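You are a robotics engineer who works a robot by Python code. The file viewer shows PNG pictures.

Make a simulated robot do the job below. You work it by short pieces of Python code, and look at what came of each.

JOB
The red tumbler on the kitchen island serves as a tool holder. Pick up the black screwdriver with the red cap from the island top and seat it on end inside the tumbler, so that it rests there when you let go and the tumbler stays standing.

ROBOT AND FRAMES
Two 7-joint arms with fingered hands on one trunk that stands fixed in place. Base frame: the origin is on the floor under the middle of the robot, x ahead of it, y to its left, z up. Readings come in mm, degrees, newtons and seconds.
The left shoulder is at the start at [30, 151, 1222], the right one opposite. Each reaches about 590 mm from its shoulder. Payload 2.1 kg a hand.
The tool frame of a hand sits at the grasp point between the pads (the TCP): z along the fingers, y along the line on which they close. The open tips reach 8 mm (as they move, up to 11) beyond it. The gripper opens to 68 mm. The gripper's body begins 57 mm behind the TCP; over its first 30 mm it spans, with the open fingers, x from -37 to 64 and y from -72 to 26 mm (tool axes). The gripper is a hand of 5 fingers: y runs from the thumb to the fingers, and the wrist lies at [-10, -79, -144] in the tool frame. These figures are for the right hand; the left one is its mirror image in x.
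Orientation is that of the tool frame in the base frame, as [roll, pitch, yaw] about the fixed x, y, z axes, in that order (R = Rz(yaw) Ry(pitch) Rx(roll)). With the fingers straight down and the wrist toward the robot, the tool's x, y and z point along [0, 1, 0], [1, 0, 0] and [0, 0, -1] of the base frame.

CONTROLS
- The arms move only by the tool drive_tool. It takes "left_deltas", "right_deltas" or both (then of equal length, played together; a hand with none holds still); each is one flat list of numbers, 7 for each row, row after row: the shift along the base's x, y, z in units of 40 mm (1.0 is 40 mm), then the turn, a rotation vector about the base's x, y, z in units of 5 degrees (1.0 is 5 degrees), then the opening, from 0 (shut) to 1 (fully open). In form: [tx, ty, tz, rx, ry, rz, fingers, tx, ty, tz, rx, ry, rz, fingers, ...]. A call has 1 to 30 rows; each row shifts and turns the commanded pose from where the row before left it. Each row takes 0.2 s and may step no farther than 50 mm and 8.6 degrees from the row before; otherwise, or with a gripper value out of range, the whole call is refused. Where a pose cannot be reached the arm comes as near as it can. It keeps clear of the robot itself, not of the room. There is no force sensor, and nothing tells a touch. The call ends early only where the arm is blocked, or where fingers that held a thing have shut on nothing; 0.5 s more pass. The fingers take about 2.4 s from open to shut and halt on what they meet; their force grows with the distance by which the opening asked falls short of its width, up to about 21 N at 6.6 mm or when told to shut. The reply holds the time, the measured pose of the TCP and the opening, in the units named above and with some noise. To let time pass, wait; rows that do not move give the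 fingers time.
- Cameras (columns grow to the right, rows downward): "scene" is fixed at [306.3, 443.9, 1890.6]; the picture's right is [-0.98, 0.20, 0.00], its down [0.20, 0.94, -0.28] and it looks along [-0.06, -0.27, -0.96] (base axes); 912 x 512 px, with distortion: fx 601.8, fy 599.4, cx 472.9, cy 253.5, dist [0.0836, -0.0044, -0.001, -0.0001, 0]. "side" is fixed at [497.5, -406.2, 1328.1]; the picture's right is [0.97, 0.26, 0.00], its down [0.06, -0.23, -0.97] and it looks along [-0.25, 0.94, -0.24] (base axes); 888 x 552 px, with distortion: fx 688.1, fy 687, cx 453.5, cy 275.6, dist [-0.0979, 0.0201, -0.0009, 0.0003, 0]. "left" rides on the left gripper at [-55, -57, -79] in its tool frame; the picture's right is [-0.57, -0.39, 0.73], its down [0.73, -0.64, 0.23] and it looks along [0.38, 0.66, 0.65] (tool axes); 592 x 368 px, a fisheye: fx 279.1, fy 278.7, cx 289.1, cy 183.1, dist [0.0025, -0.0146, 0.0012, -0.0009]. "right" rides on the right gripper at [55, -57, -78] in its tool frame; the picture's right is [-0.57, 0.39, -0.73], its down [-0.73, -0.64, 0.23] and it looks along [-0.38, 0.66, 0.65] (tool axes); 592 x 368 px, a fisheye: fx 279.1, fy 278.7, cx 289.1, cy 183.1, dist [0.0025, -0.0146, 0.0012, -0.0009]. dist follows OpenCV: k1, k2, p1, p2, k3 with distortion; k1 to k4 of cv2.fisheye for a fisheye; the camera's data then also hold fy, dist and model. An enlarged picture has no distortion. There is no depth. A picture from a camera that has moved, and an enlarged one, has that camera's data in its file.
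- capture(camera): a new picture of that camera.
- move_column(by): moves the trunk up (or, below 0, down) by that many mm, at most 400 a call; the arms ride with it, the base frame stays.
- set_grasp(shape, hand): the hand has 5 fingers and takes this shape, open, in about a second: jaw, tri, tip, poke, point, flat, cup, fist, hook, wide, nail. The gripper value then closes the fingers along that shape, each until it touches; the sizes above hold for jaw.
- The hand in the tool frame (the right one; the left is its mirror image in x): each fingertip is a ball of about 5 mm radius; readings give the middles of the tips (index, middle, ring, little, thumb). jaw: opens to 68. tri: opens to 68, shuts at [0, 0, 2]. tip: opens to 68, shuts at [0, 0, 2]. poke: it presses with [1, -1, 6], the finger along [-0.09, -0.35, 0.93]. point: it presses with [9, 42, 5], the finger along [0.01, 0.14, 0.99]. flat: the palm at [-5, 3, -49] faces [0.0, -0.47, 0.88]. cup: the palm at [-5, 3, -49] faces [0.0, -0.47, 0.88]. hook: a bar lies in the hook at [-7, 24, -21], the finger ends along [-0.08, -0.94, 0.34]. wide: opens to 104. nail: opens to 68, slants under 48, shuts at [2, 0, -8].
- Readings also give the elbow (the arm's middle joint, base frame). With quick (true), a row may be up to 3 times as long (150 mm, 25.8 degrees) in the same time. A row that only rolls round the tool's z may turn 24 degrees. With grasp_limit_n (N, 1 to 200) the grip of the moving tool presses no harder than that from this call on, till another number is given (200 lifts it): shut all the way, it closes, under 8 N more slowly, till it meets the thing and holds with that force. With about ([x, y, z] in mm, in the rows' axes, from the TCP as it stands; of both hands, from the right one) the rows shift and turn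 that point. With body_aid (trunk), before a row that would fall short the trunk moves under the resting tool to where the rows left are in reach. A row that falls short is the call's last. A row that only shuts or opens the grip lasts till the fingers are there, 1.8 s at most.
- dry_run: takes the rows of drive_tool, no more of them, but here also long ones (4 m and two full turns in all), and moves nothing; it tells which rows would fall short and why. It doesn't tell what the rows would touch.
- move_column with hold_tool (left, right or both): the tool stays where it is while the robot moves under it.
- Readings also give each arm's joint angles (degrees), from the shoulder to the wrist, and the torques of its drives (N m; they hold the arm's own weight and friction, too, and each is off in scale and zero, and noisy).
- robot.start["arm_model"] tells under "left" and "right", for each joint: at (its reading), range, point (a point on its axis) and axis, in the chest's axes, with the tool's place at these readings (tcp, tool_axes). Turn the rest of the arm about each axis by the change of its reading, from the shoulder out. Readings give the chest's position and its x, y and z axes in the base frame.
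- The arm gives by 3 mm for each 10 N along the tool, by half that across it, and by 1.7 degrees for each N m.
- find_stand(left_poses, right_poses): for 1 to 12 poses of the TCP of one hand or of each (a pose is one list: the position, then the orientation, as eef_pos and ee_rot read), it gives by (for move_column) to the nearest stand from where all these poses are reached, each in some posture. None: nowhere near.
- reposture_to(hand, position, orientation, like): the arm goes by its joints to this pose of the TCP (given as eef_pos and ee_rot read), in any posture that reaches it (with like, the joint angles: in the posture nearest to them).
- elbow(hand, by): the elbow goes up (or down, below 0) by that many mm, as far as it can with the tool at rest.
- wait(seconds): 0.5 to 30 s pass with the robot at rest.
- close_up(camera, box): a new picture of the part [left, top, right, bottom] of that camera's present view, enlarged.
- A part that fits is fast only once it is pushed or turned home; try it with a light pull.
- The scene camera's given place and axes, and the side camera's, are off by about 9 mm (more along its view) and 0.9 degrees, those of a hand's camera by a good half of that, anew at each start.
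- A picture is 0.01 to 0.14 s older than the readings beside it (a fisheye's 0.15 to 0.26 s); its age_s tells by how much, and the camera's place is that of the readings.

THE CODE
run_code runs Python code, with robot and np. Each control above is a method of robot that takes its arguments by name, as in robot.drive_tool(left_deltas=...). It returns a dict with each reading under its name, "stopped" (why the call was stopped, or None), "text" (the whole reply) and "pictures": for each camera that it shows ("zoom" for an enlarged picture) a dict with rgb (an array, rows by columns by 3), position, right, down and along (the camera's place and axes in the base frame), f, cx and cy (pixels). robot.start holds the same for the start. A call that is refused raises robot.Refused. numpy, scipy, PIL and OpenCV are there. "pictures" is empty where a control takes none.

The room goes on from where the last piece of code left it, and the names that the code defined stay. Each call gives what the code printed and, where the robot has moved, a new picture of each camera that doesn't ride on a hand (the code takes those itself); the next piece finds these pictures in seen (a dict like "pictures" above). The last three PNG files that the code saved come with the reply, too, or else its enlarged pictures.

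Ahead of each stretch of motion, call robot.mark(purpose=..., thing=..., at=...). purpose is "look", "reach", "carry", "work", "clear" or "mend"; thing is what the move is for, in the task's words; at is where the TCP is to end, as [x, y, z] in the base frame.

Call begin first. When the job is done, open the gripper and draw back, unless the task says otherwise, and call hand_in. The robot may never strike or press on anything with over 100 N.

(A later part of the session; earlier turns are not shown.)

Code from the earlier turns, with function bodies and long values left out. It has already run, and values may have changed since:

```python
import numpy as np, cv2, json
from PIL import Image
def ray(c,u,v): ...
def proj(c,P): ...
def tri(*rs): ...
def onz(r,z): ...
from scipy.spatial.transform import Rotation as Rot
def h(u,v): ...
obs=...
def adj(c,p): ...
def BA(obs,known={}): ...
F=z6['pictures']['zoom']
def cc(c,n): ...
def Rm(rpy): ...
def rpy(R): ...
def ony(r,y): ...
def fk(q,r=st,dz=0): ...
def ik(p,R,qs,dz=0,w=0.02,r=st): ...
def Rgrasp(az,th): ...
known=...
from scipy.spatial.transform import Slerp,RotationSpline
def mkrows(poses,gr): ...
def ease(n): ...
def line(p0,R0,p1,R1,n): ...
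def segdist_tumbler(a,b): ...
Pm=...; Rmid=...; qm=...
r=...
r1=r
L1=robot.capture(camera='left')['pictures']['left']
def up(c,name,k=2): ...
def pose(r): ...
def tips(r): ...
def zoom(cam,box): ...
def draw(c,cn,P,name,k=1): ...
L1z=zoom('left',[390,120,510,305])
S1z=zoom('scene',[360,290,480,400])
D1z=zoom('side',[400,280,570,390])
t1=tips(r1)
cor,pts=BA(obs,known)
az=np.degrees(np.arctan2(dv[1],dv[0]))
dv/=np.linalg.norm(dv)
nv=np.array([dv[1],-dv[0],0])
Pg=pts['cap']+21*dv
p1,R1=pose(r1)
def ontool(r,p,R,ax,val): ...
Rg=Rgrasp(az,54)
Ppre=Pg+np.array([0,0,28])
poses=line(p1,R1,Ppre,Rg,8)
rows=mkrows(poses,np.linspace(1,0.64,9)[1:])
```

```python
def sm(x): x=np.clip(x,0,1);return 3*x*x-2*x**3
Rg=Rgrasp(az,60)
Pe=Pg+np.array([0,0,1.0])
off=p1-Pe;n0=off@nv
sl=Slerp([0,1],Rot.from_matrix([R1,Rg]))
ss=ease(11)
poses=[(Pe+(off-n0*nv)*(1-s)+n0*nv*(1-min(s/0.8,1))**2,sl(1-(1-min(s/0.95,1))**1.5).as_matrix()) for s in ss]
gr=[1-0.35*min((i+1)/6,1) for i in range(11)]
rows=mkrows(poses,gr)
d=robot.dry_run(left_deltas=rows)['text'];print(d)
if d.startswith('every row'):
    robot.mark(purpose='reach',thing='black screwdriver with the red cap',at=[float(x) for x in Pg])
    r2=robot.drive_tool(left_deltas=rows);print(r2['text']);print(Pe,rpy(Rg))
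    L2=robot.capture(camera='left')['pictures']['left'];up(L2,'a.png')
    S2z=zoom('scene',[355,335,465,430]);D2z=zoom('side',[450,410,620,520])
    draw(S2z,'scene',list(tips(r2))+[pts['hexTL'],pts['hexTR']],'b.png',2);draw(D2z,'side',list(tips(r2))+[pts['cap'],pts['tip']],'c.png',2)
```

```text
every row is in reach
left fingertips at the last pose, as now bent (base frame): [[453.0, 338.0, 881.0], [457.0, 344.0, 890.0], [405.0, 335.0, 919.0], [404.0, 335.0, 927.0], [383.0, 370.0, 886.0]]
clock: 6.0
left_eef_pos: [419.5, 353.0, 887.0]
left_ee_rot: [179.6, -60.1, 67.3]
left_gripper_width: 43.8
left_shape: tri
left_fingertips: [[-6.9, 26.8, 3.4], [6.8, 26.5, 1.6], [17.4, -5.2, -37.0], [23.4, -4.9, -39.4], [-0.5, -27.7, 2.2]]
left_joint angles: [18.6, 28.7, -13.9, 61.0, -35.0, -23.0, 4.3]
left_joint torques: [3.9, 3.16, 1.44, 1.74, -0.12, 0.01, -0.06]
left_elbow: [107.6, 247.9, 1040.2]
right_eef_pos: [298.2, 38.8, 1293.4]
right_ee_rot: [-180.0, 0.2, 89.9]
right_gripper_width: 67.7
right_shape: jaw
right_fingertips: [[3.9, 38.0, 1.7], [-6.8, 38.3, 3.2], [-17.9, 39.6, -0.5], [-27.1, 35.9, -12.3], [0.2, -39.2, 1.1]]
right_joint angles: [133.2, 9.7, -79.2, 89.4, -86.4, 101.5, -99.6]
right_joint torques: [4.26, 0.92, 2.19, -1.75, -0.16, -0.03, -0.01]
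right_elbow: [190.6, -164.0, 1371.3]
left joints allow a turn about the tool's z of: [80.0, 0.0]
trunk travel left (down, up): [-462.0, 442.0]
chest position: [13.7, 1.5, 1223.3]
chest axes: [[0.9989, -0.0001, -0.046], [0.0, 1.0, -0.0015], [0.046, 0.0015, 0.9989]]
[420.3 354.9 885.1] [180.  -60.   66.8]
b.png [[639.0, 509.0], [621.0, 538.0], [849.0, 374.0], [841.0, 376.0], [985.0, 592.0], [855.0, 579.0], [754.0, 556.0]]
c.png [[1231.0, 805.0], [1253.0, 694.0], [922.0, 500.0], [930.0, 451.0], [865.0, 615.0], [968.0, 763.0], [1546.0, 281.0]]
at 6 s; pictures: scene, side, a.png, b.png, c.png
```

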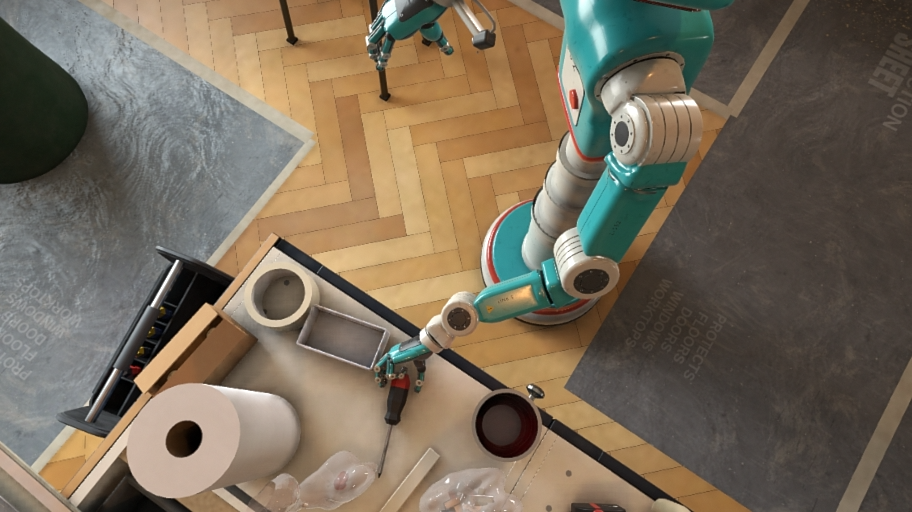

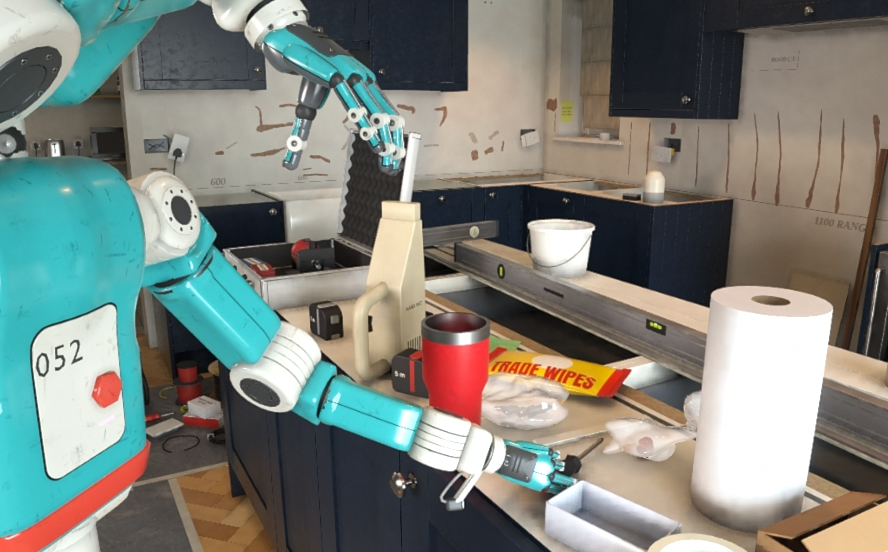

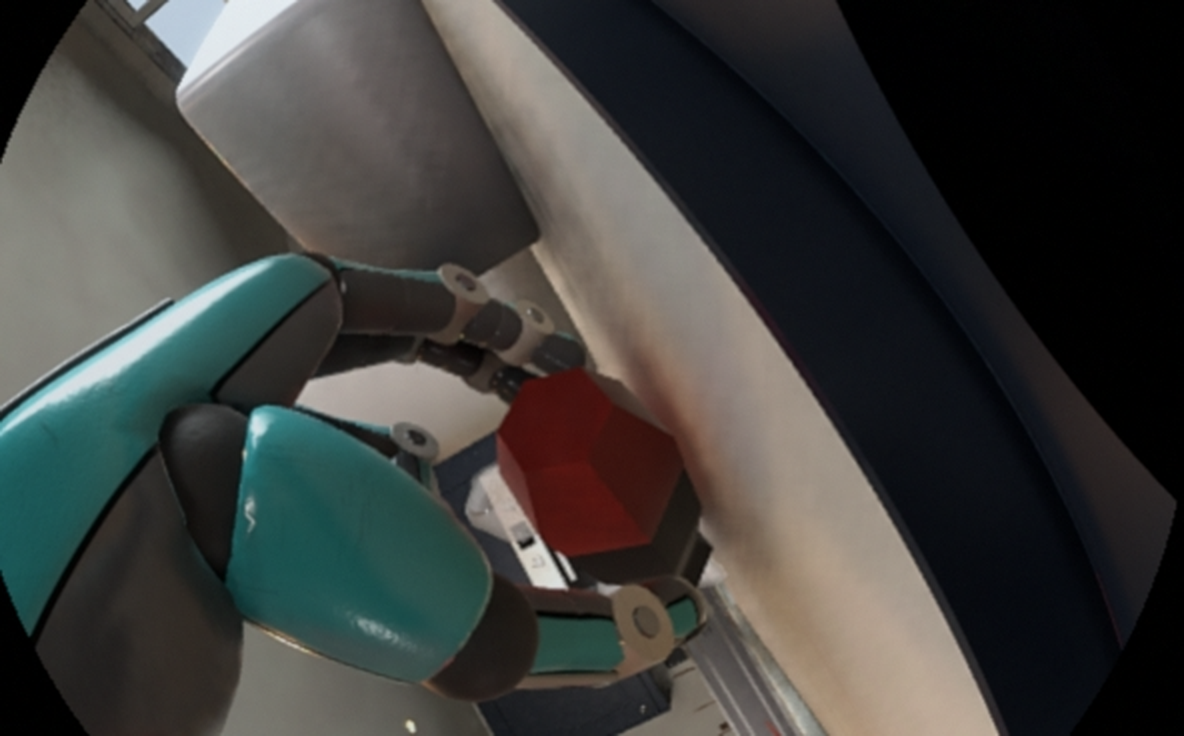

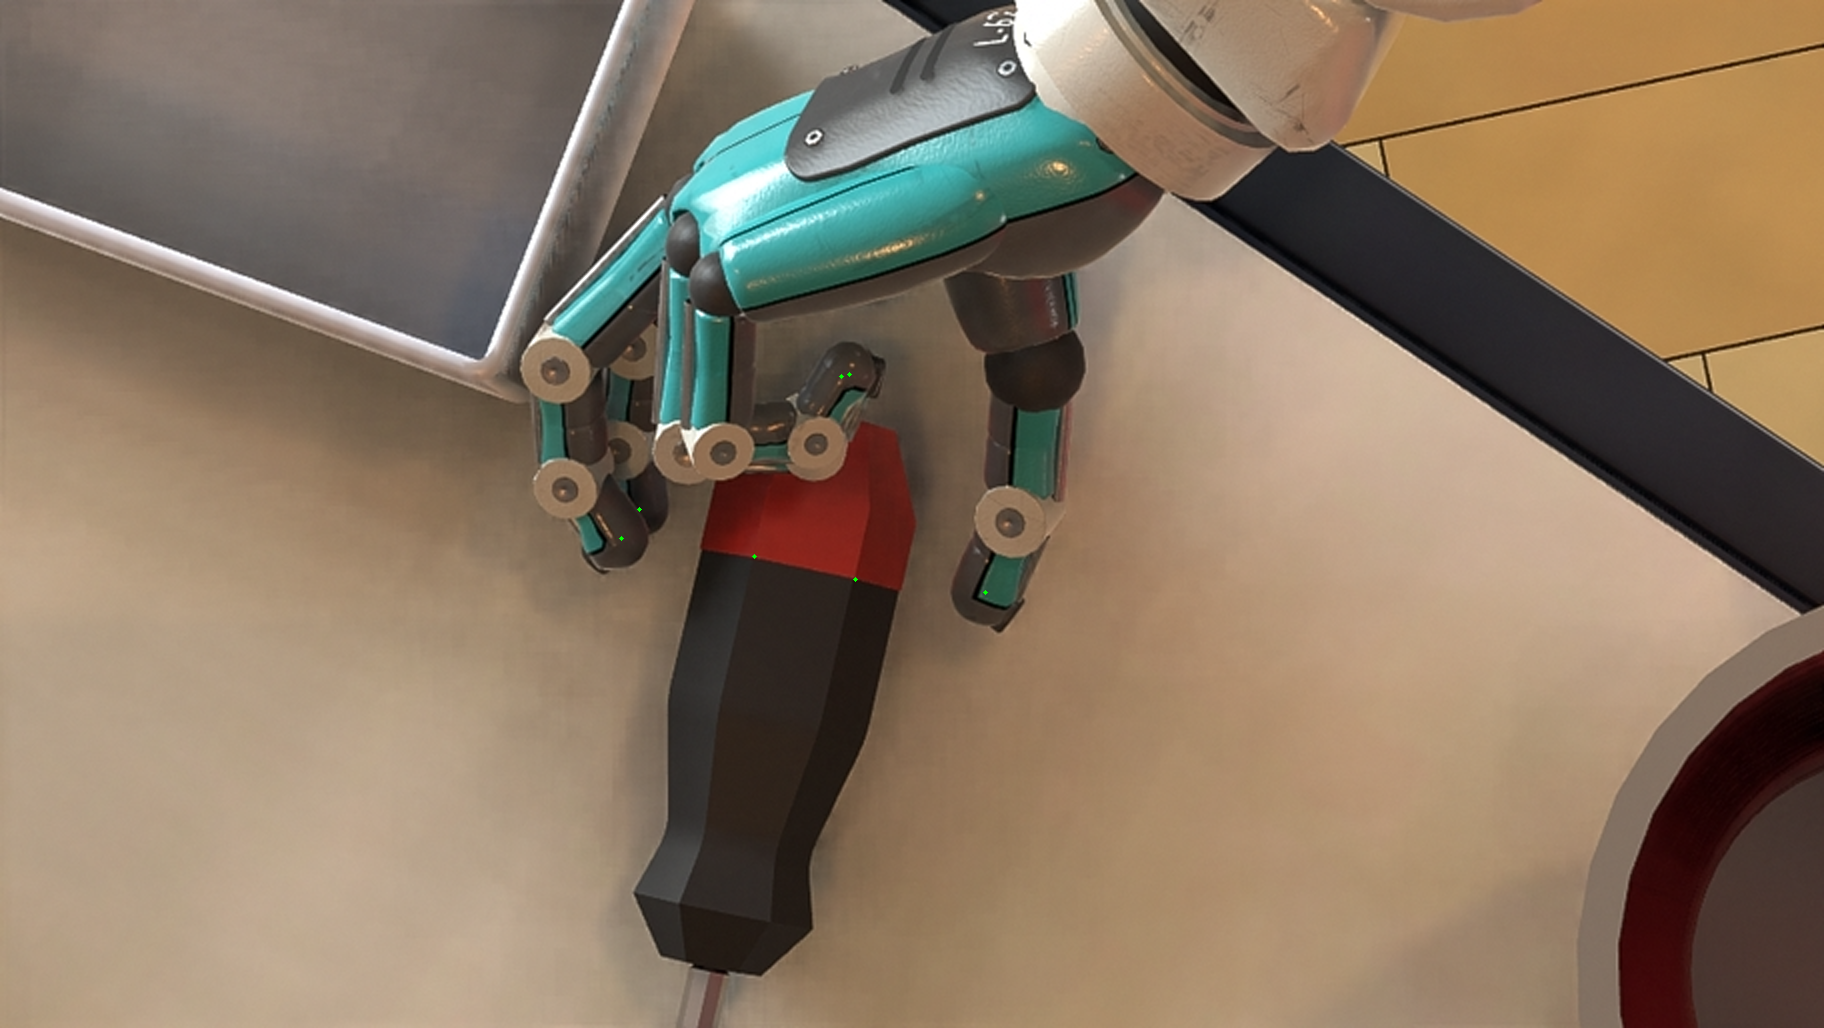

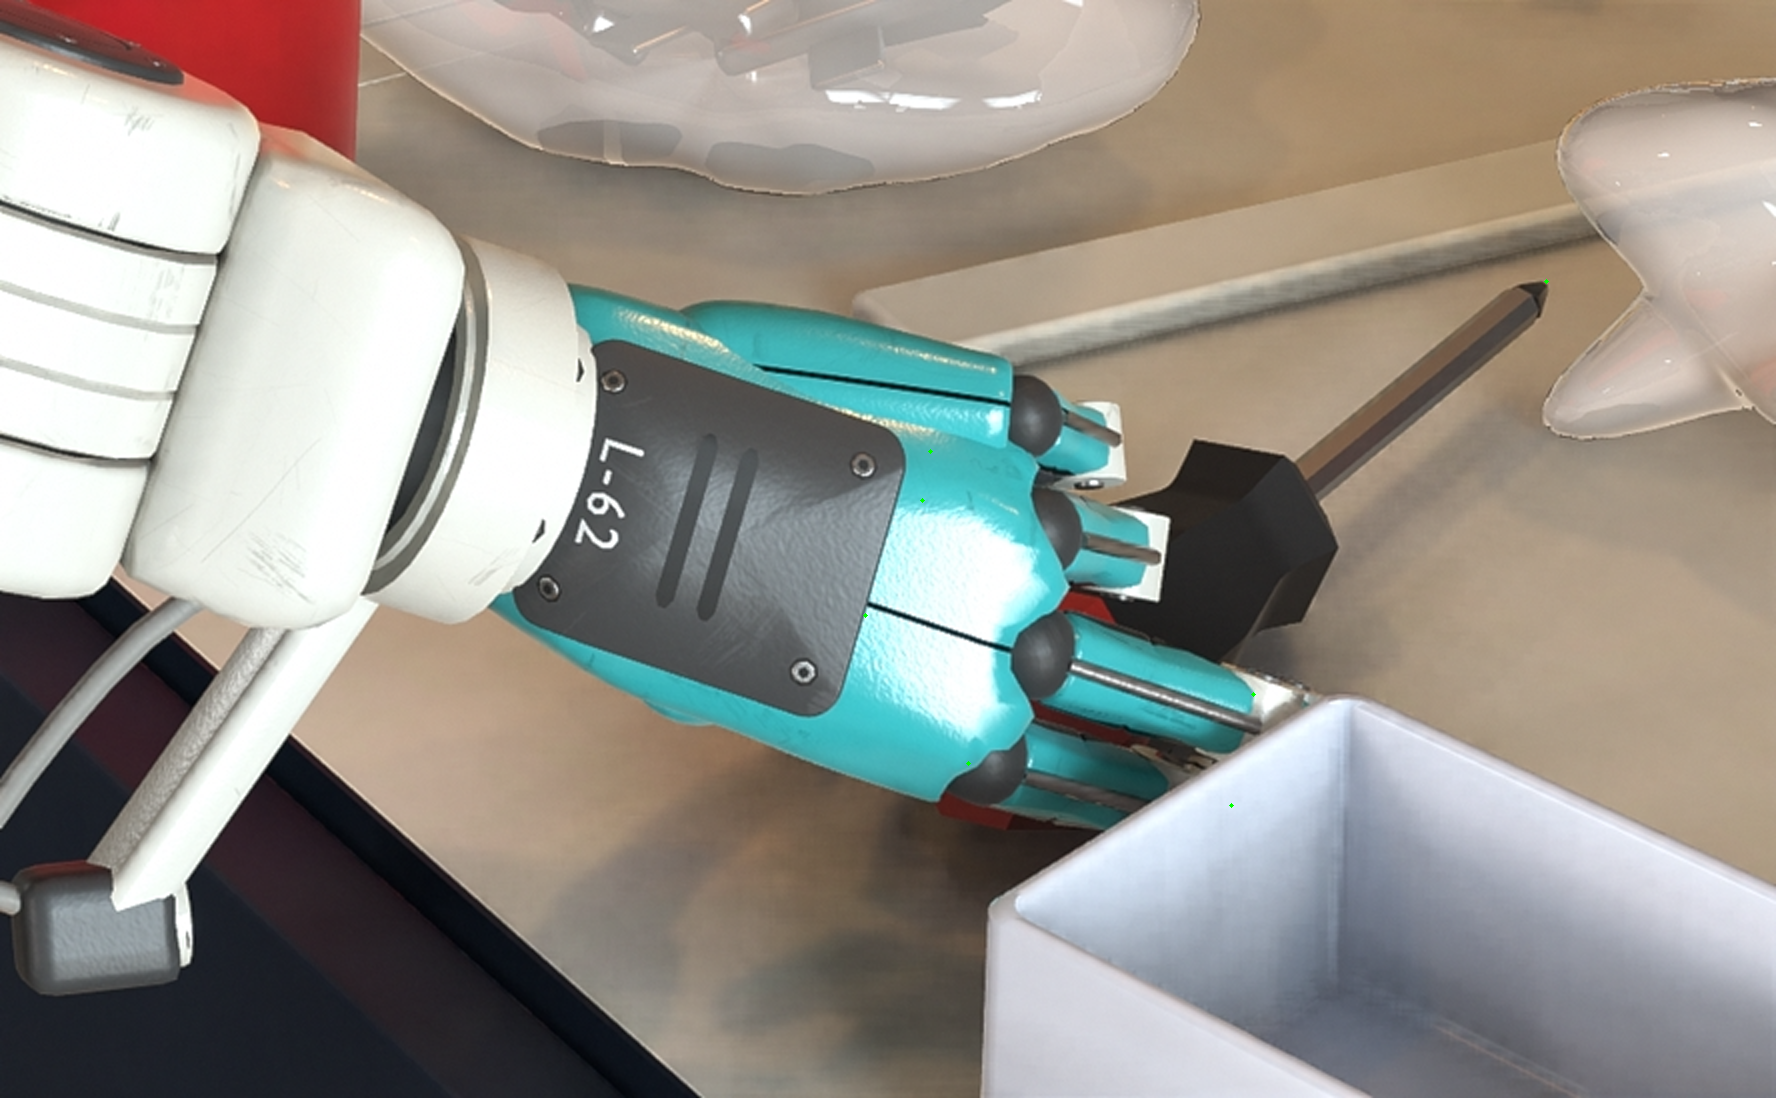

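```python
r3=robot.drive_tool(left_deltas=[1.0/40,2.3/40,-3.2/40,0,0,0,0.58, 0,0,0,0,0,0,0.0]);print(r3['text'])
L3=robot.capture(camera='left')['pictures']['left'];up(L3,'a.png')
S3z=zoom('scene',[345,335,475,485])
draw(S3z,'scene',list(tips(r3))+[pts['hexTL'],pts['hexTR'],pts['tip']],'b.png',2)
```

```text
clock: 7.6
left_eef_pos: [419.8, 356.4, 883.3]
left_ee_rot: [179.6, -60.1, 67.3]
left_gripper_width: 21.6
left_shape: tri
left_fingertips: [[-6.2, 14.2, 3.1], [4.4, 18.9, 2.3], [16.7, -5.1, -38.7], [23.9, -4.6, -43.5], [0.9, -16.0, 1.5]]
left_joint angles: [19.6, 27.8, -13.2, 58.2, -37.2, -21.2, 5.3]
left_joint torques: [4.51, 2.8, 1.33, 1.86, -0.12, 0.07, -0.05]
left_elbow: [111.5, 249.1, 1044.2]
right_eef_pos: [298.3, 38.7, 1293.5]
right_ee_rot: [-180.0, 0.2, 89.9]
right_gripper_width: 67.7
right_shape: jaw
right_fingertips: [[3.9, 38.0, 1.7], [-6.8, 38.3, 3.2], [-17.9, 39.6, -0.5], [-27.1, 35.9, -12.3], [0.2, -39.2, 1.1]]
right_joint angles: [133.2, 9.7, -79.2, 89.5, -86.4, 101.5, -99.6]
right_joint torques: [4.2, 0.92, 2.13, -1.79, -0.14, -0.04, -0.02]
right_elbow: [190.6, -164.0, 1371.3]
left joints allow a turn about the tool's z of: [80.0, 0.0]
trunk travel left (down, up): [-462.0, 442.0]
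chest position: [13.9, 1.6, 1223.3]
chest axes: [[0.9989, -0.0001, -0.0461], [0.0, 1.0, -0.0015], [0.0461, 0.0015, 0.9989]]
b.png [[793.0, 351.0], [763.0, 364.0], [876.0, 247.0], [871.0, 241.0], [912.0, 383.0], [876.0, 370.0], [811.0, 355.0], [702.0, 979.0]]
at 8 s; pictures: scene, side, a.png, b.png
```

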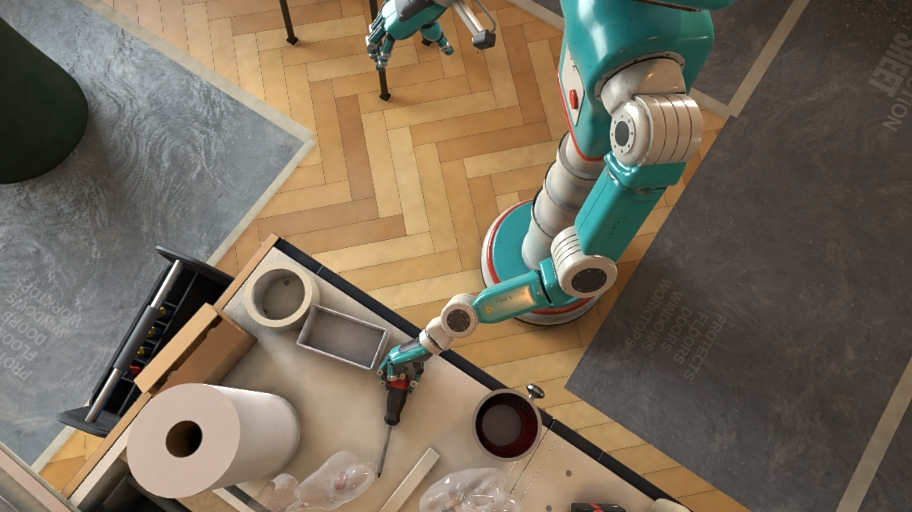

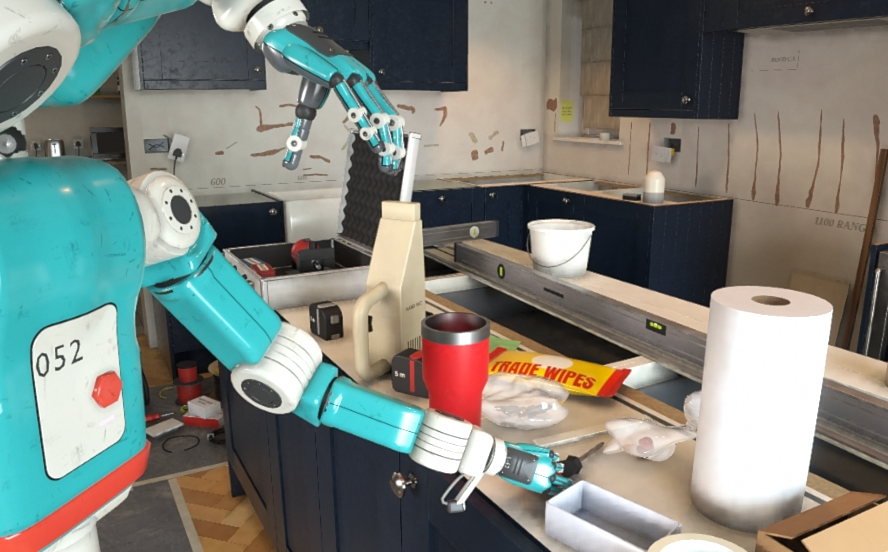

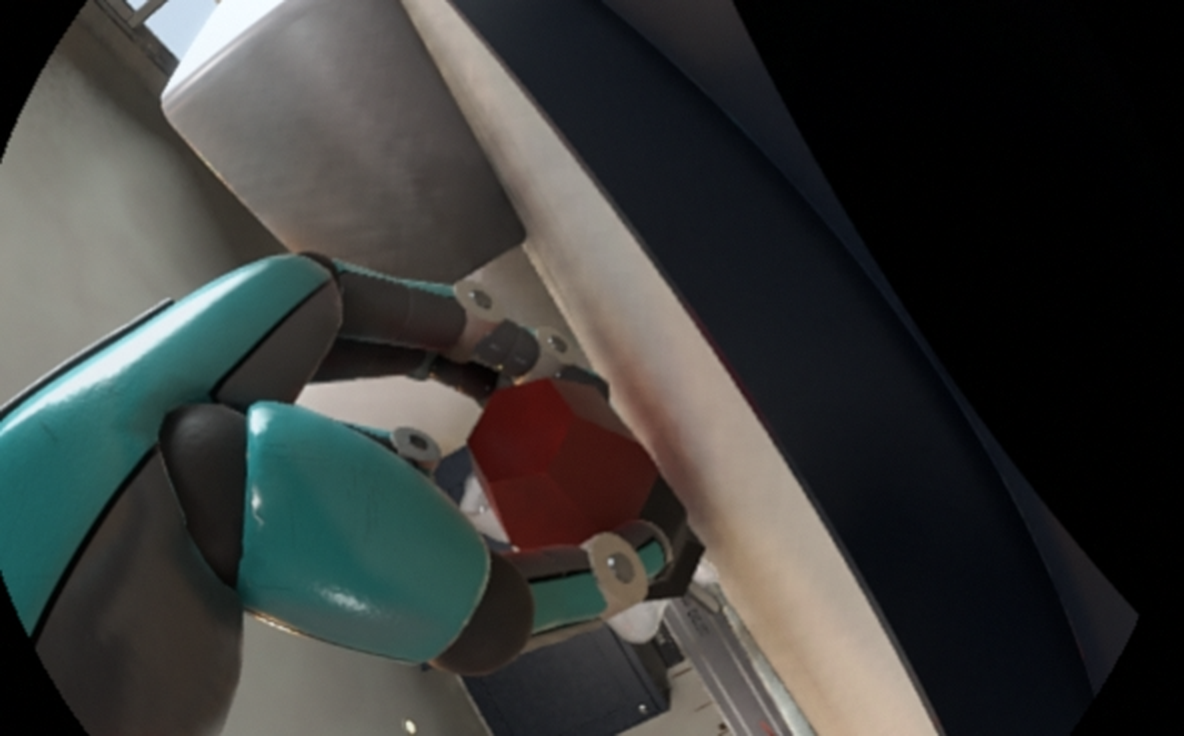

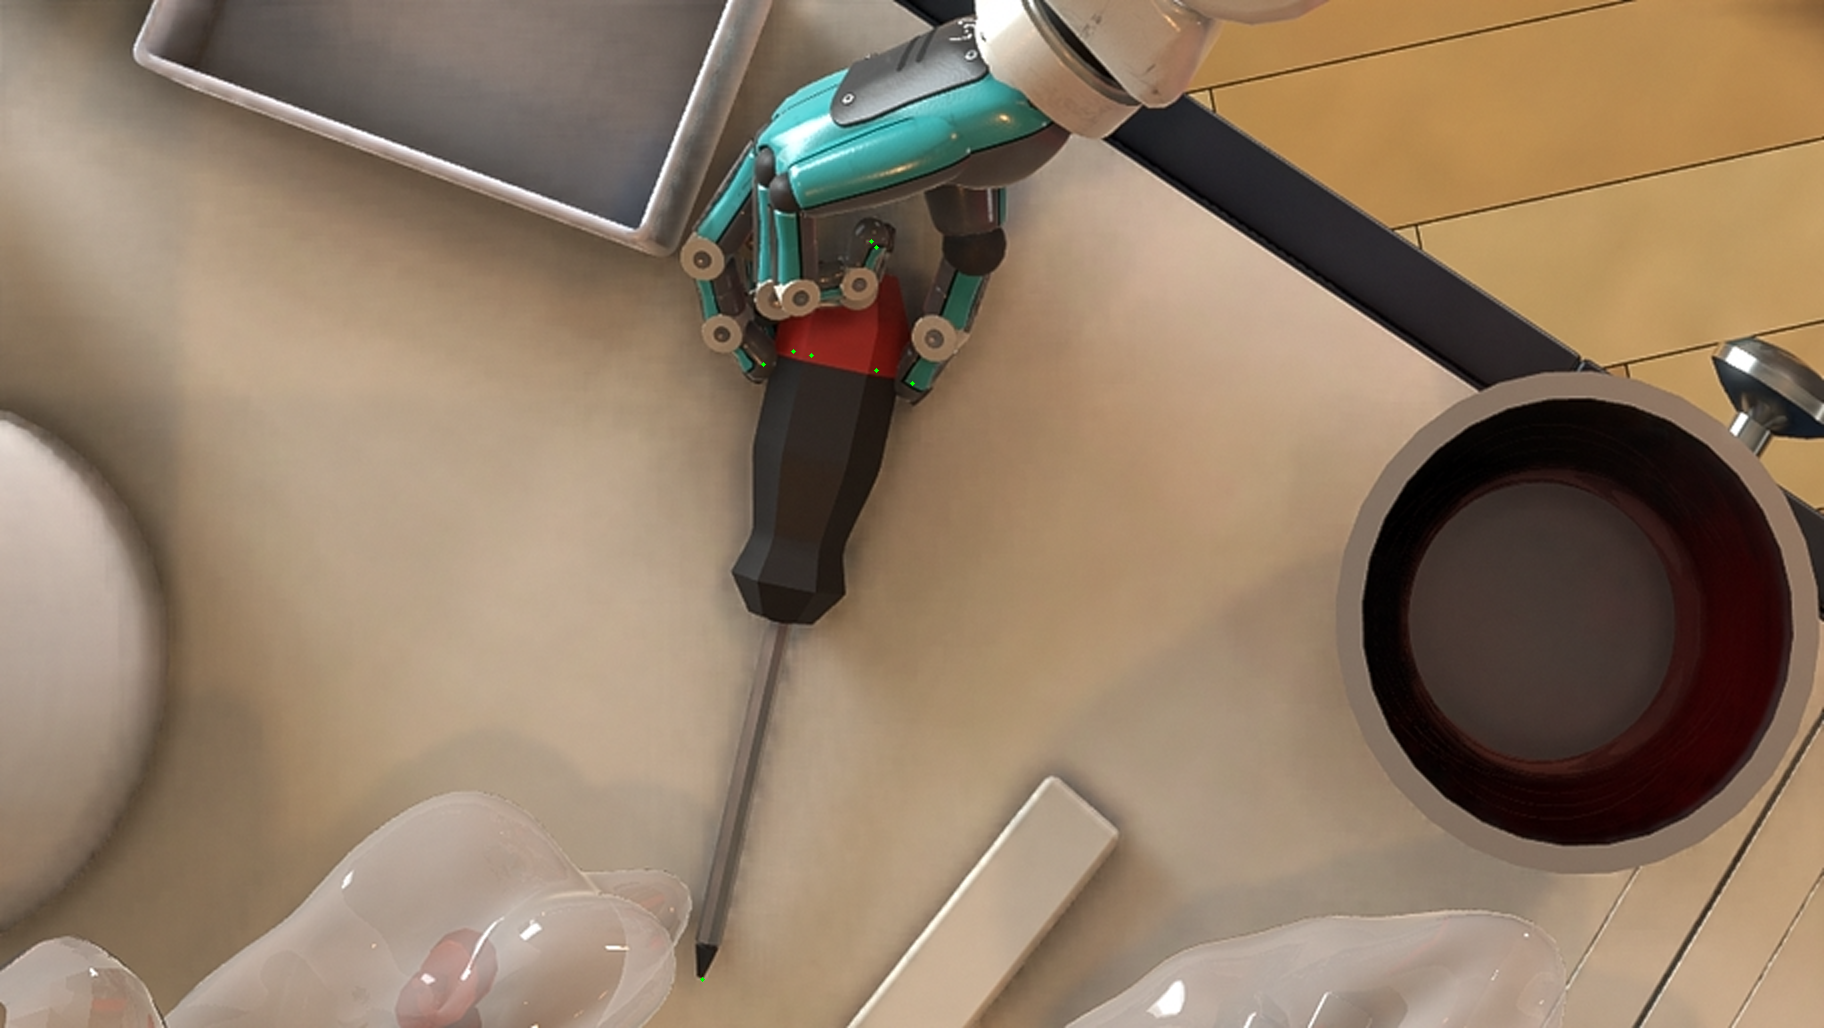

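```python
T=pts['rim'].copy()
p3,R3=pose(r3)
tipT=R3.T@(pts['tip']-p3);capT=R3.T@(pts['cap']-p3);print(tipT,capT)
def udir(a): return np.array([np.cos(np.radians(a)),np.sin(np.radians(a)),0])
def carry(p0,az0,th0,p1,az1,th1,n):
    out=[]
    c1=p0+np.array([-10,0,0.5*(p1[2]-p0[2])]);c2=np.array([*(0.35*p1[:2]+0.65*p0[:2]),p1[2]-5])
    for s in ease(n):
        p=(1-s)**3*p0+3*s*(1-s)**2*c1+3*s*s*(1-s)*c2+s**3*p1
        out.append((p,Rgrasp(az0+(az1-az0)*s**1.3,th0+(th1-th0)*s)))
    return out
Pl=p3+[0,0,50];Rl=Rgrasp(az,55)
lift=line(p3,Rg,Pl,Rl,4)
for azf in (110,125,140):
    Rf=Rgrasp(azf,-22)
    Ph=T+[0,0,20]-4*udir(azf)-Rf@tipT
    ps=carry(Pl,az,55,Ph,azf,-22,17)
    Pf=T-13*udir(azf)+[0,0,-30]
    dn=line(Ph,Rf,Pf,Rf,8)
    allp=lift+ps[1:]+dn[1:]
    rows=mkrows(allp,[0]*40)
    a=np.array(rows).reshape(-1,7);print(azf,Ph,np.linalg.norm(a[:,:3],axis=1).max()*40,np.linalg.norm(a[:,3:6],axis=1).max()*5)
    q=np.array(r3['left_joint angles']);cl=[]
    for p,R in lift+ps[1:]:
        q,e=ik(p,R,q);P=fk(q)[2]
        cl.append((segdist_tumbler(P[3],P[5]),segdist_tumbler(P[5],p),segdist_tumbler(p,p+R@tipT)))
    print(cl,q)
    print(robot.dry_run(left_deltas=rows)['text'])
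```

```text
[ 70.    1.4 120. ] [-10.3   1.  -19.6]
110 [ 279.7  425.  1206. ] 31.735502257844534 7.234553370475099
[(125, 110, 124), (124, 110, 124), (121, 109, 124), (118, 108, 124), (116, 108, 124), (113, 107, 124), (110, 106, 122), (110, 103, 119), (115, 101, 115), (126, 101, 108), (140, 103, 100), (153, 104, 89), (165, 106, 76), (175, 113, 61), (183, 122, 45), (191, 131, 27), (198, 139, 14), (203, 146, 16), (208, 152, 19), (209, 155, 20), (209, 157, 20), (208, 158, 20)] [  41.    69.4   27.8   76.8   67.5 -108.6    7.4]
every row is in reach
left fingertips at the last pose, as now bent (base frame): [[293.0, 434.0, 1018.0], [293.0, 445.0, 1015.0], [262.0, 461.0, 1049.0], [259.0, 470.0, 1050.0], [262.0, 430.0, 1016.0]]
125 [ 285.4  427.6 1206. ] 31.735502257844534 8.009830412291173
[(125, 110, 124), (124, 110, 124), (121, 109, 124), (118, 108, 124), (116, 108, 124), (113, 107, 124), (110, 106, 122), (111, 104, 119), (117, 103, 114), (127, 103, 107), (140, 104, 97), (152, 105, 85), (162, 107, 70), (171, 113, 54), (178, 122, 36), (184, 131, 18), (190, 140, 11), (194, 147, 16), (196, 152, 19), (196, 155, 20), (195, 157, 20), (194, 158, 20)] [  40.5   64.1   31.6   86.2   54.2 -110.7   19.9]
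every row is in reach
left fingertips at the last pose, as now bent (base frame): [[295.0, 439.0, 1018.0], [293.0, 450.0, 1015.0], [259.0, 458.0, 1049.0], [254.0, 465.0, 1050.0], [267.0, 428.0, 1016.0]]
140 [ 290.3  431.6 1206. ] 31.735502257844534 8.914781555768199
[(125, 110, 124), (124, 110, 124), (121, 109, 124), (118, 108, 124), (116, 108, 124), (114, 107, 124), (111, 107, 122), (112, 105, 118), (118, 104, 113), (128, 104, 105), (140, 105, 94), (151, 105, 81), (160, 107, 64), (168, 114, 46), (173, 123, 27), (178, 132, 10), (182, 140, 11), (185, 147, 16), (186, 152, 19), (185, 155, 20), (184, 157, 20), (183, 158, 20)] [  42.6   59.8   30.6   92.9   40.6 -113.3   30.7]
every row is in reach
left fingertips at the last pose, as now bent (base frame): [[297.0, 446.0, 1018.0], [291.0, 455.0, 1015.0], [257.0, 454.0, 1049.0], [250.0, 460.0, 1050.0], [272.0, 427.0, 1016.0]]
at 8 s; pictures: scene, side
```

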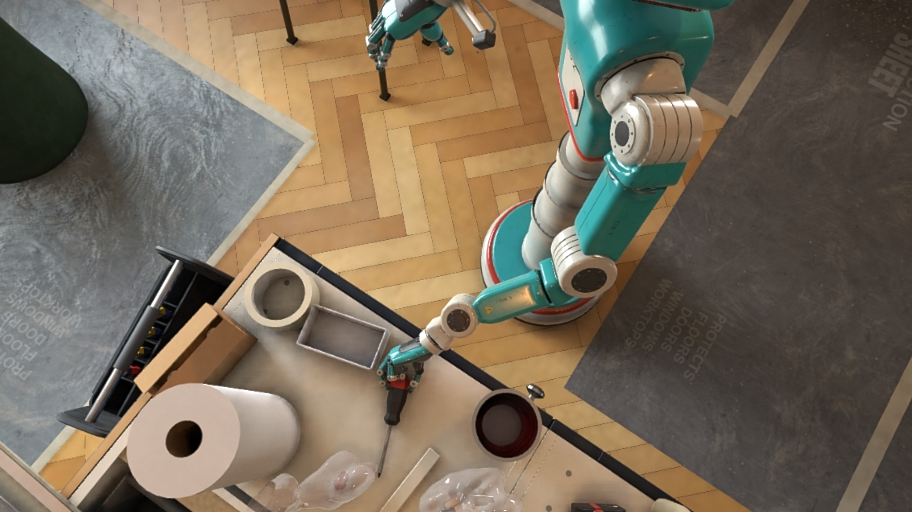

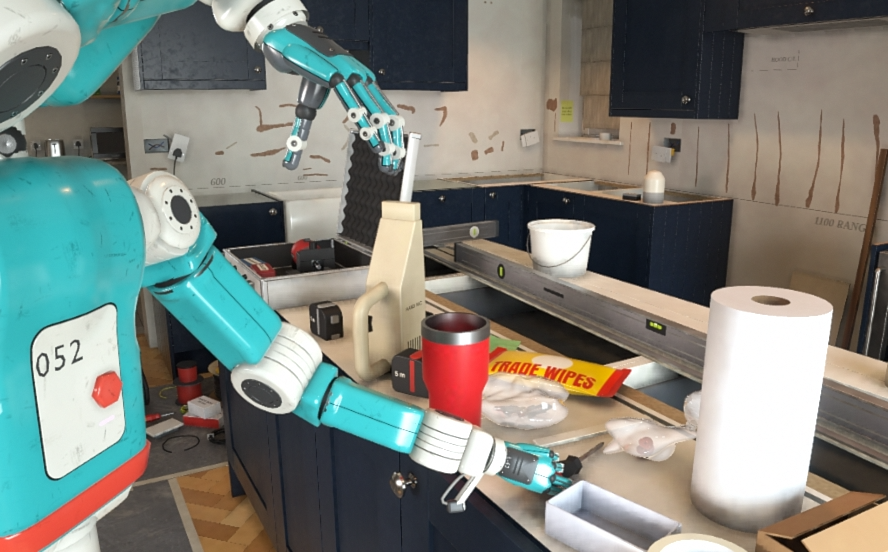

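```python
azf=112
Pf=T-13*udir(azf)+[0,0,-30]
robot.mark(purpose='carry',thing='black screwdriver with the red cap',at=[float(x) for x in Pf])
r4=robot.drive_tool(left_deltas=mkrows(lift,[0]*4));print(r4['text'])
p4,R4=pose(r4)
L4=robot.capture(camera='left')['pictures']['left'];up(L4,'a.png')
S4z=zoom('scene',[345,335,475,485]);D4z=zoom('side',[470,380,640,500])
PP=[p4+R4@tipT,p4+R4@capT]
draw(S4z,'scene',PP,'b.png',2);draw(D4z,'side',PP,'c.png',2)
```

```text
clock: 9.0
left_eef_pos: [420.1, 356.6, 935.8]
left_ee_rot: [179.6, -55.2, 67.4]
left_gripper_width: 16.7
left_shape: tri
left_fingertips: [[-7.3, 7.1, 1.2], [0.9, 19.0, 2.6], [16.3, -2.9, -42.9], [24.2, -4.8, -45.7], [4.2, -11.4, 1.2]]
left_joint angles: [18.7, 41.3, -20.6, 77.9, -8.1, -36.0, -5.6]
left_joint torques: [4.3, 3.22, 2.27, 1.37, -0.31, 0.25, -0.02]
left_elbow: [101.3, 292.0, 1068.0]
right_eef_pos: [298.3, 38.7, 1293.5]
right_ee_rot: [-180.0, 0.2, 89.9]
right_gripper_width: 67.7
right_shape: jaw
right_fingertips: [[3.9, 38.0, 1.7], [-6.8, 38.3, 3.2], [-17.9, 39.6, -0.5], [-27.1, 35.9, -12.3], [0.2, -39.2, 1.1]]
right_joint angles: [133.2, 9.8, -79.2, 89.5, -86.4, 101.5, -99.6]
right_joint torques: [4.41, 0.63, 2.14, -1.89, -0.16, -0.03, 0.0]
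right_elbow: [192.8, -166.1, 1370.2]
left joints allow a turn about the tool's z of: [90.0, -90.0]
trunk travel left (down, up): [-462.0, 442.0]
chest position: [13.9, 1.9, 1223.3]
chest axes: [[0.9989, -0.0001, -0.0462], [0.0, 1.0, -0.0018], [0.0462, 0.0018, 0.9989]]
b.png [[674.0, 993.0], [834.0, 248.0]]
c.png [[1329.0, 287.0], [799.0, 604.0]]
at 9 s; pictures: scene, side, a.png, b.png, c.png
```

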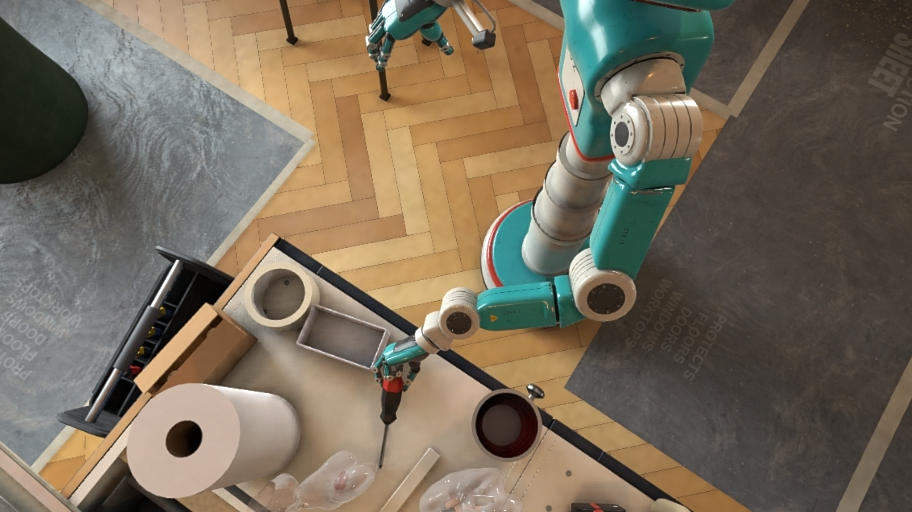

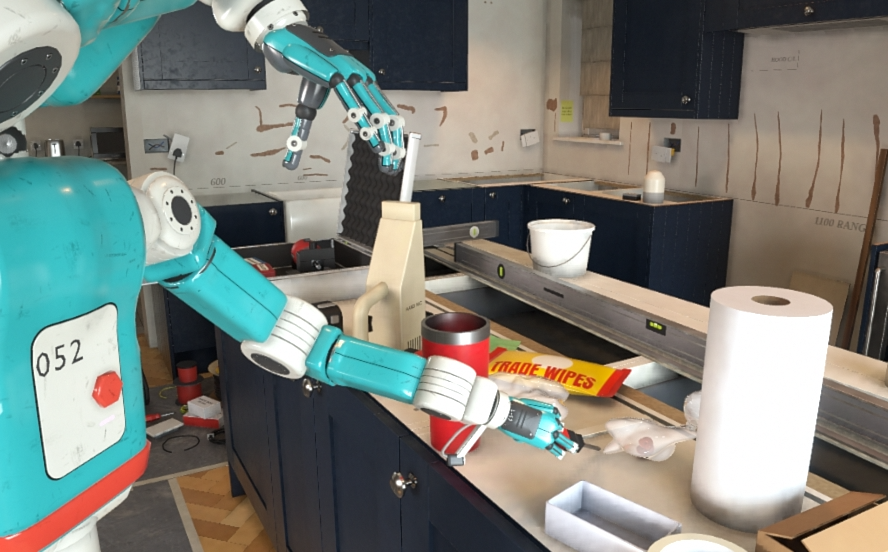

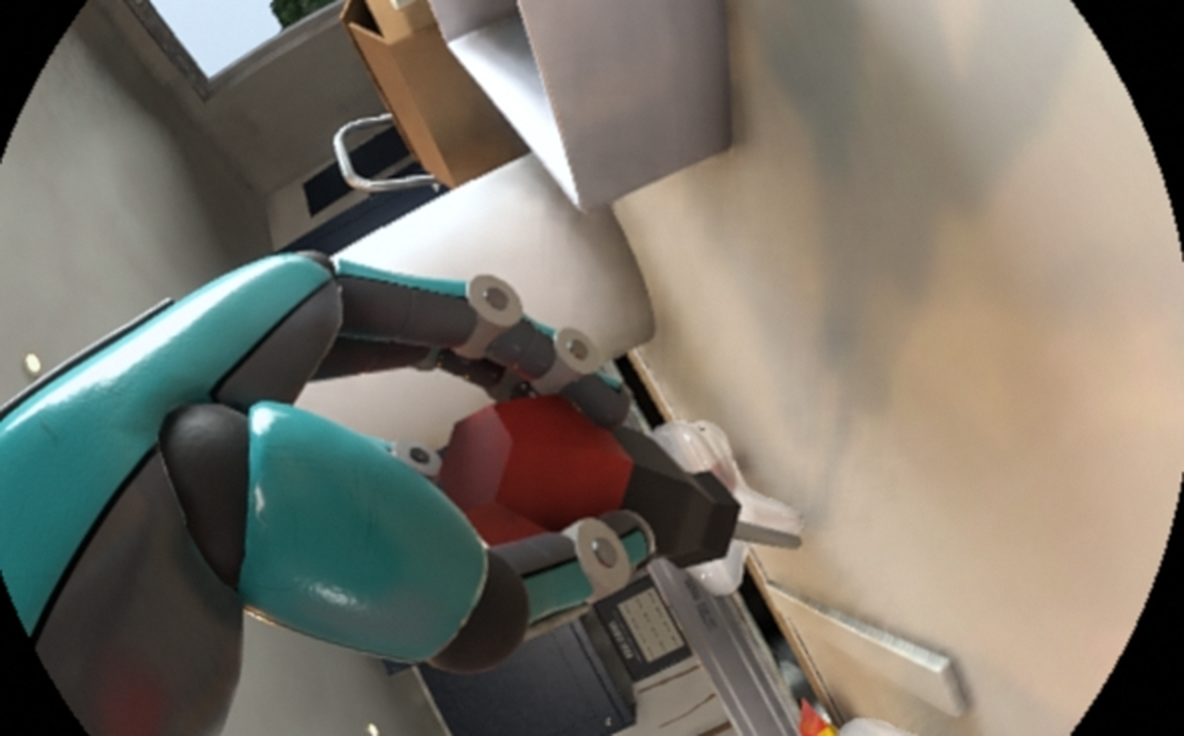

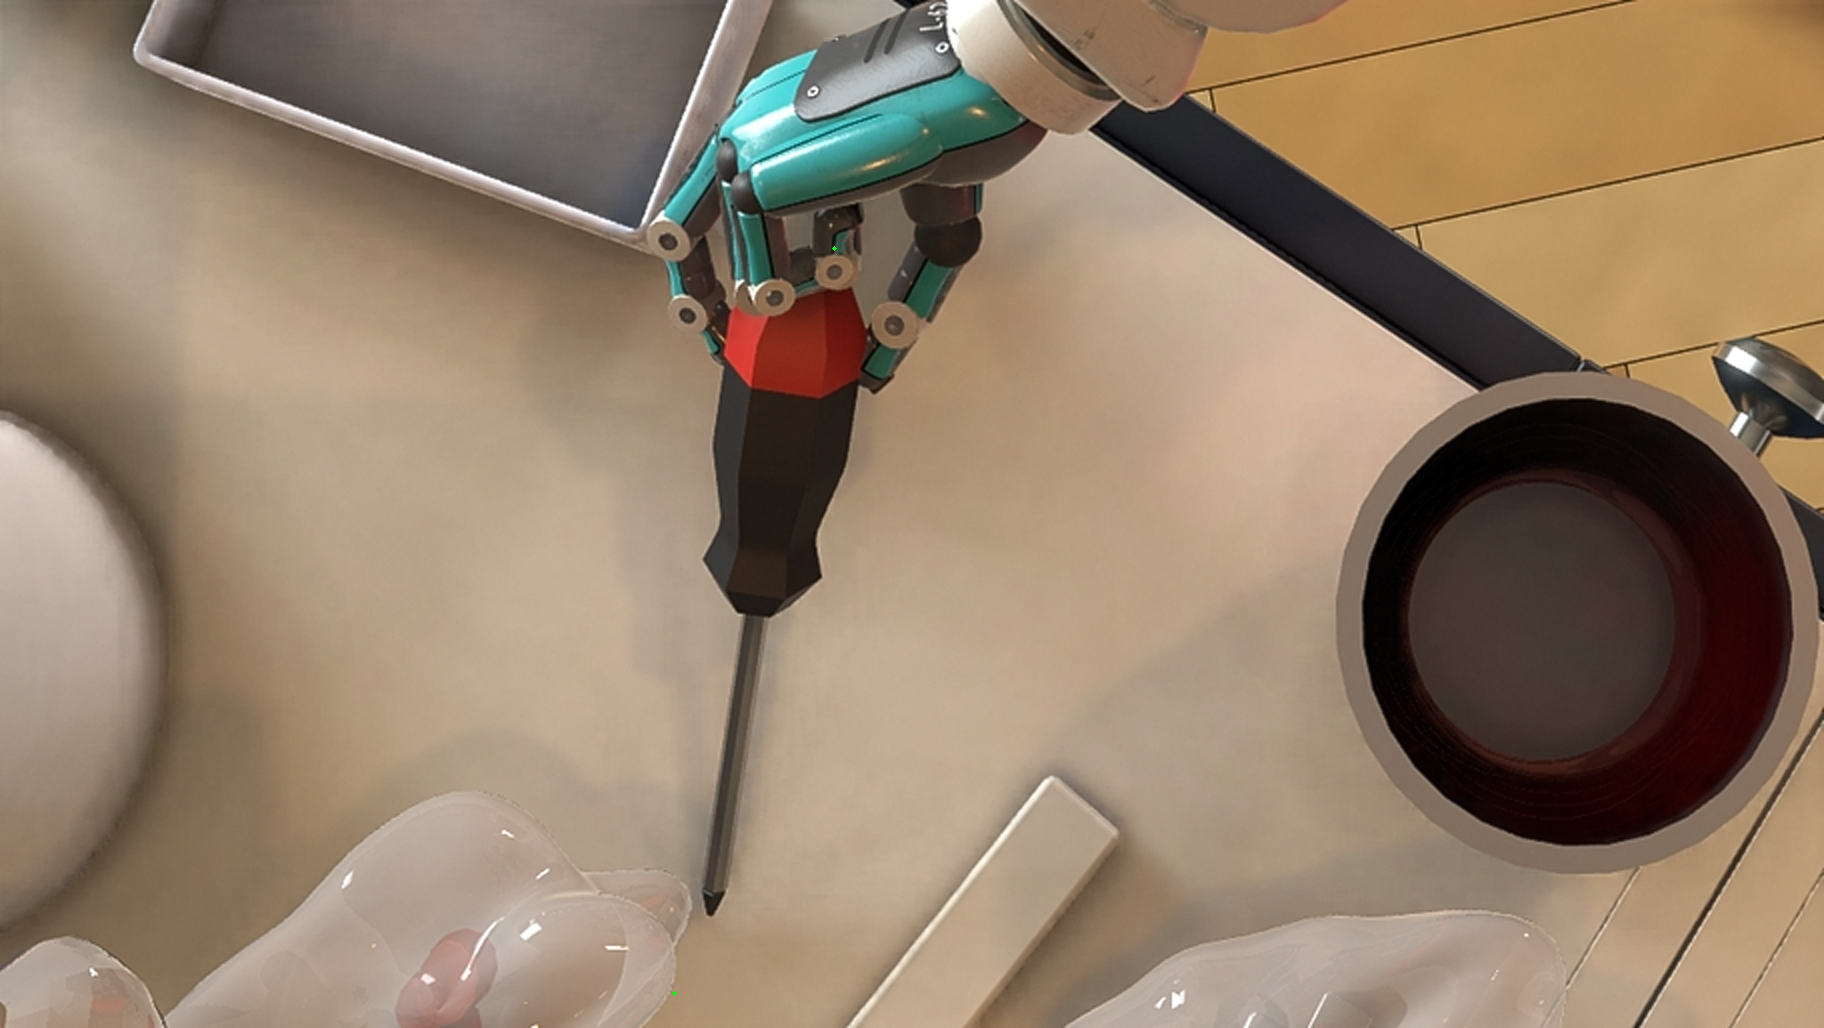

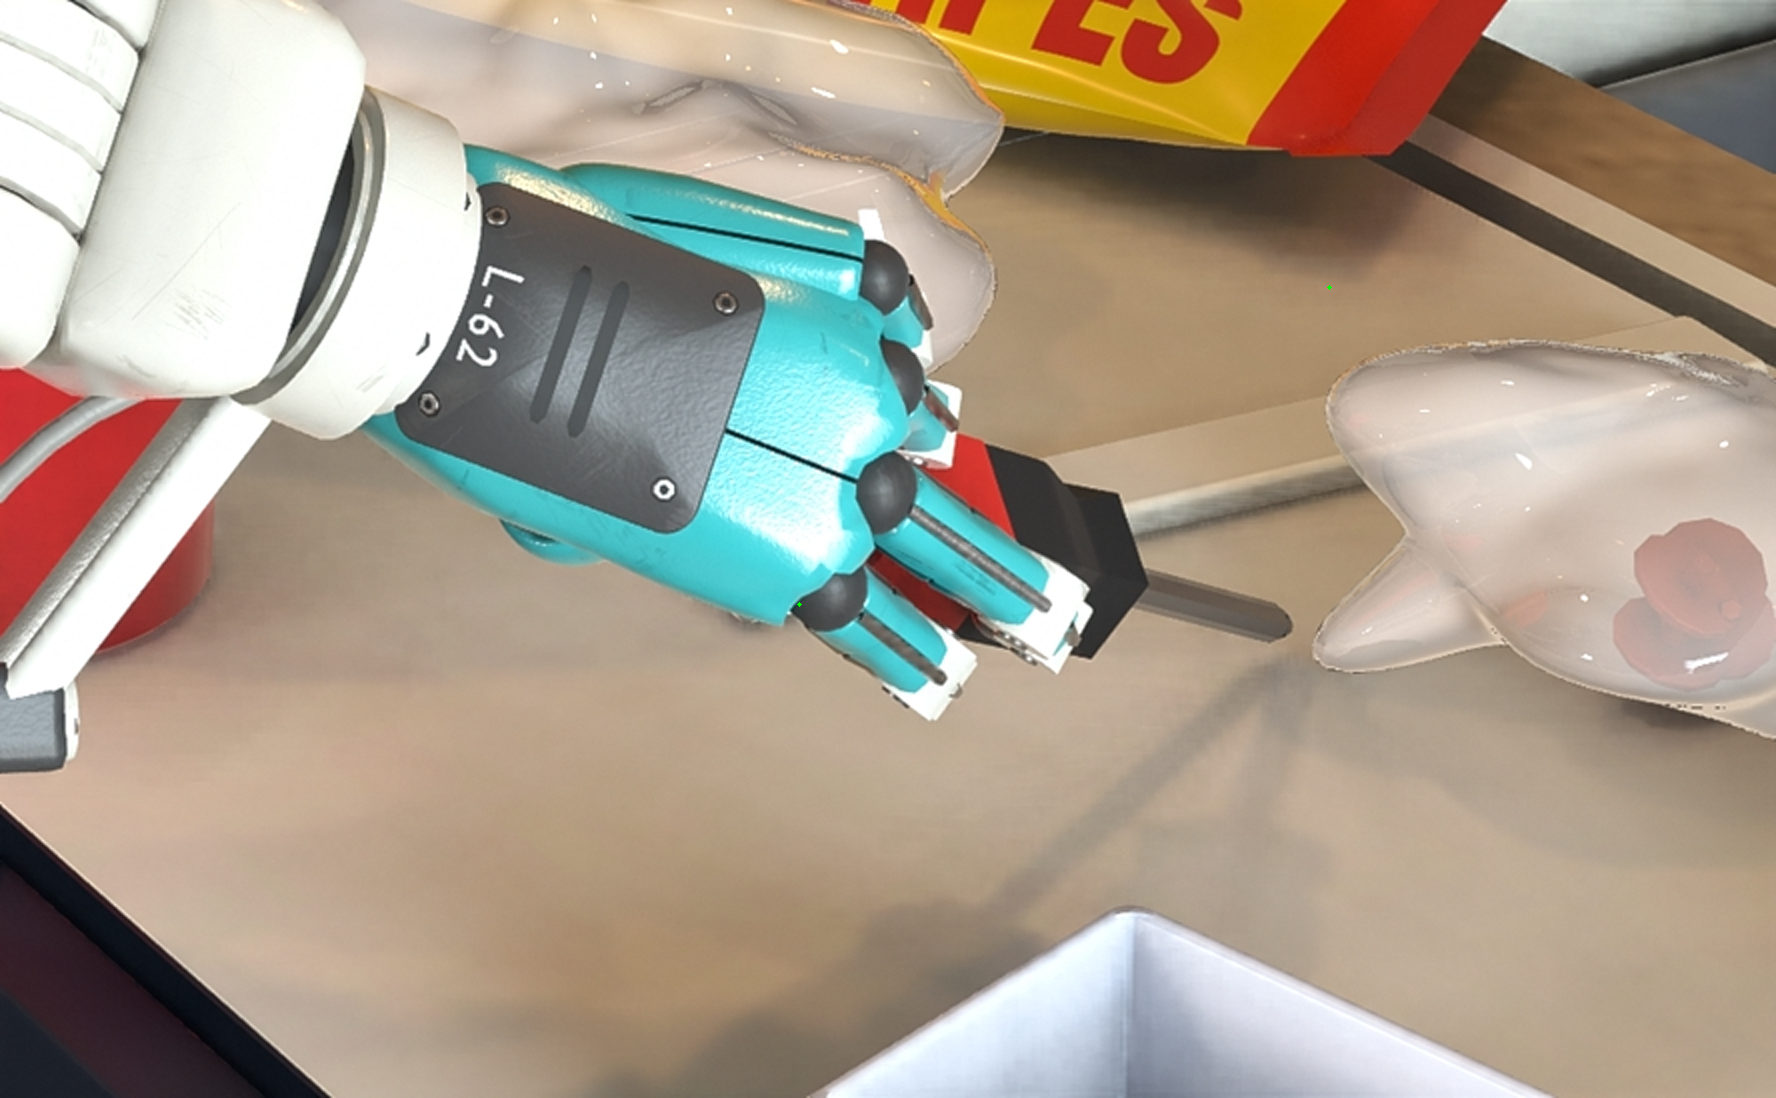

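```python
tp,e=tri(ray(cc(S4z,'scene'),*h(710,915)),ray(cc(D4z,'side'),*h(1293,627)),ray(cc(L4,'left'),*h(803,543)));print(tp,e,R4.T@(tp-p4))
jn,e=tri(ray(cc(S4z,'scene'),*h(762,568)),ray(cc(D4z,'side'),*h(1068,572)));print(jn,e,R4.T@(jn-p4),np.linalg.norm(jn-tp))
ax=(tp-jn)/np.linalg.norm(tp-jn);print((R4.T@ax)*100,R4.T@(tp-161*ax-p4),R4.T@(tp-138*ax-p4))
c=robot.capture(camera='left');print(c['text'],c.keys())
L4z=zoom('left',[170,120,420,320]);up(L4z,'a.png')
D4b=zoom('side',[470,380,640,500]);up(D4b,'b.png')
Rz=zoom('right',[10,10,110,110]);up(Rz,'c.png')
```

```text
[472.8 471.1 875.2] [np.float64(0.2057768031668459), np.float64(1.63035437281817), np.float64(1.7332457068108396)] [ 22.1   3.7 138. ]
[443.1 399.6 914.9] [np.float64(0.17549007394560667), np.float64(0.1754900739456485)] [10.6  4.3 51.8] 86.97286446201029
[13.2 -0.8 99.1] [  0.8   4.9 -21.5] [3.9 4.7 1.3]
taken dict_keys(['stopped', 'text', 'taken', 'pictures'])
at 9 s; pictures: a.png, b.png, c.png
```

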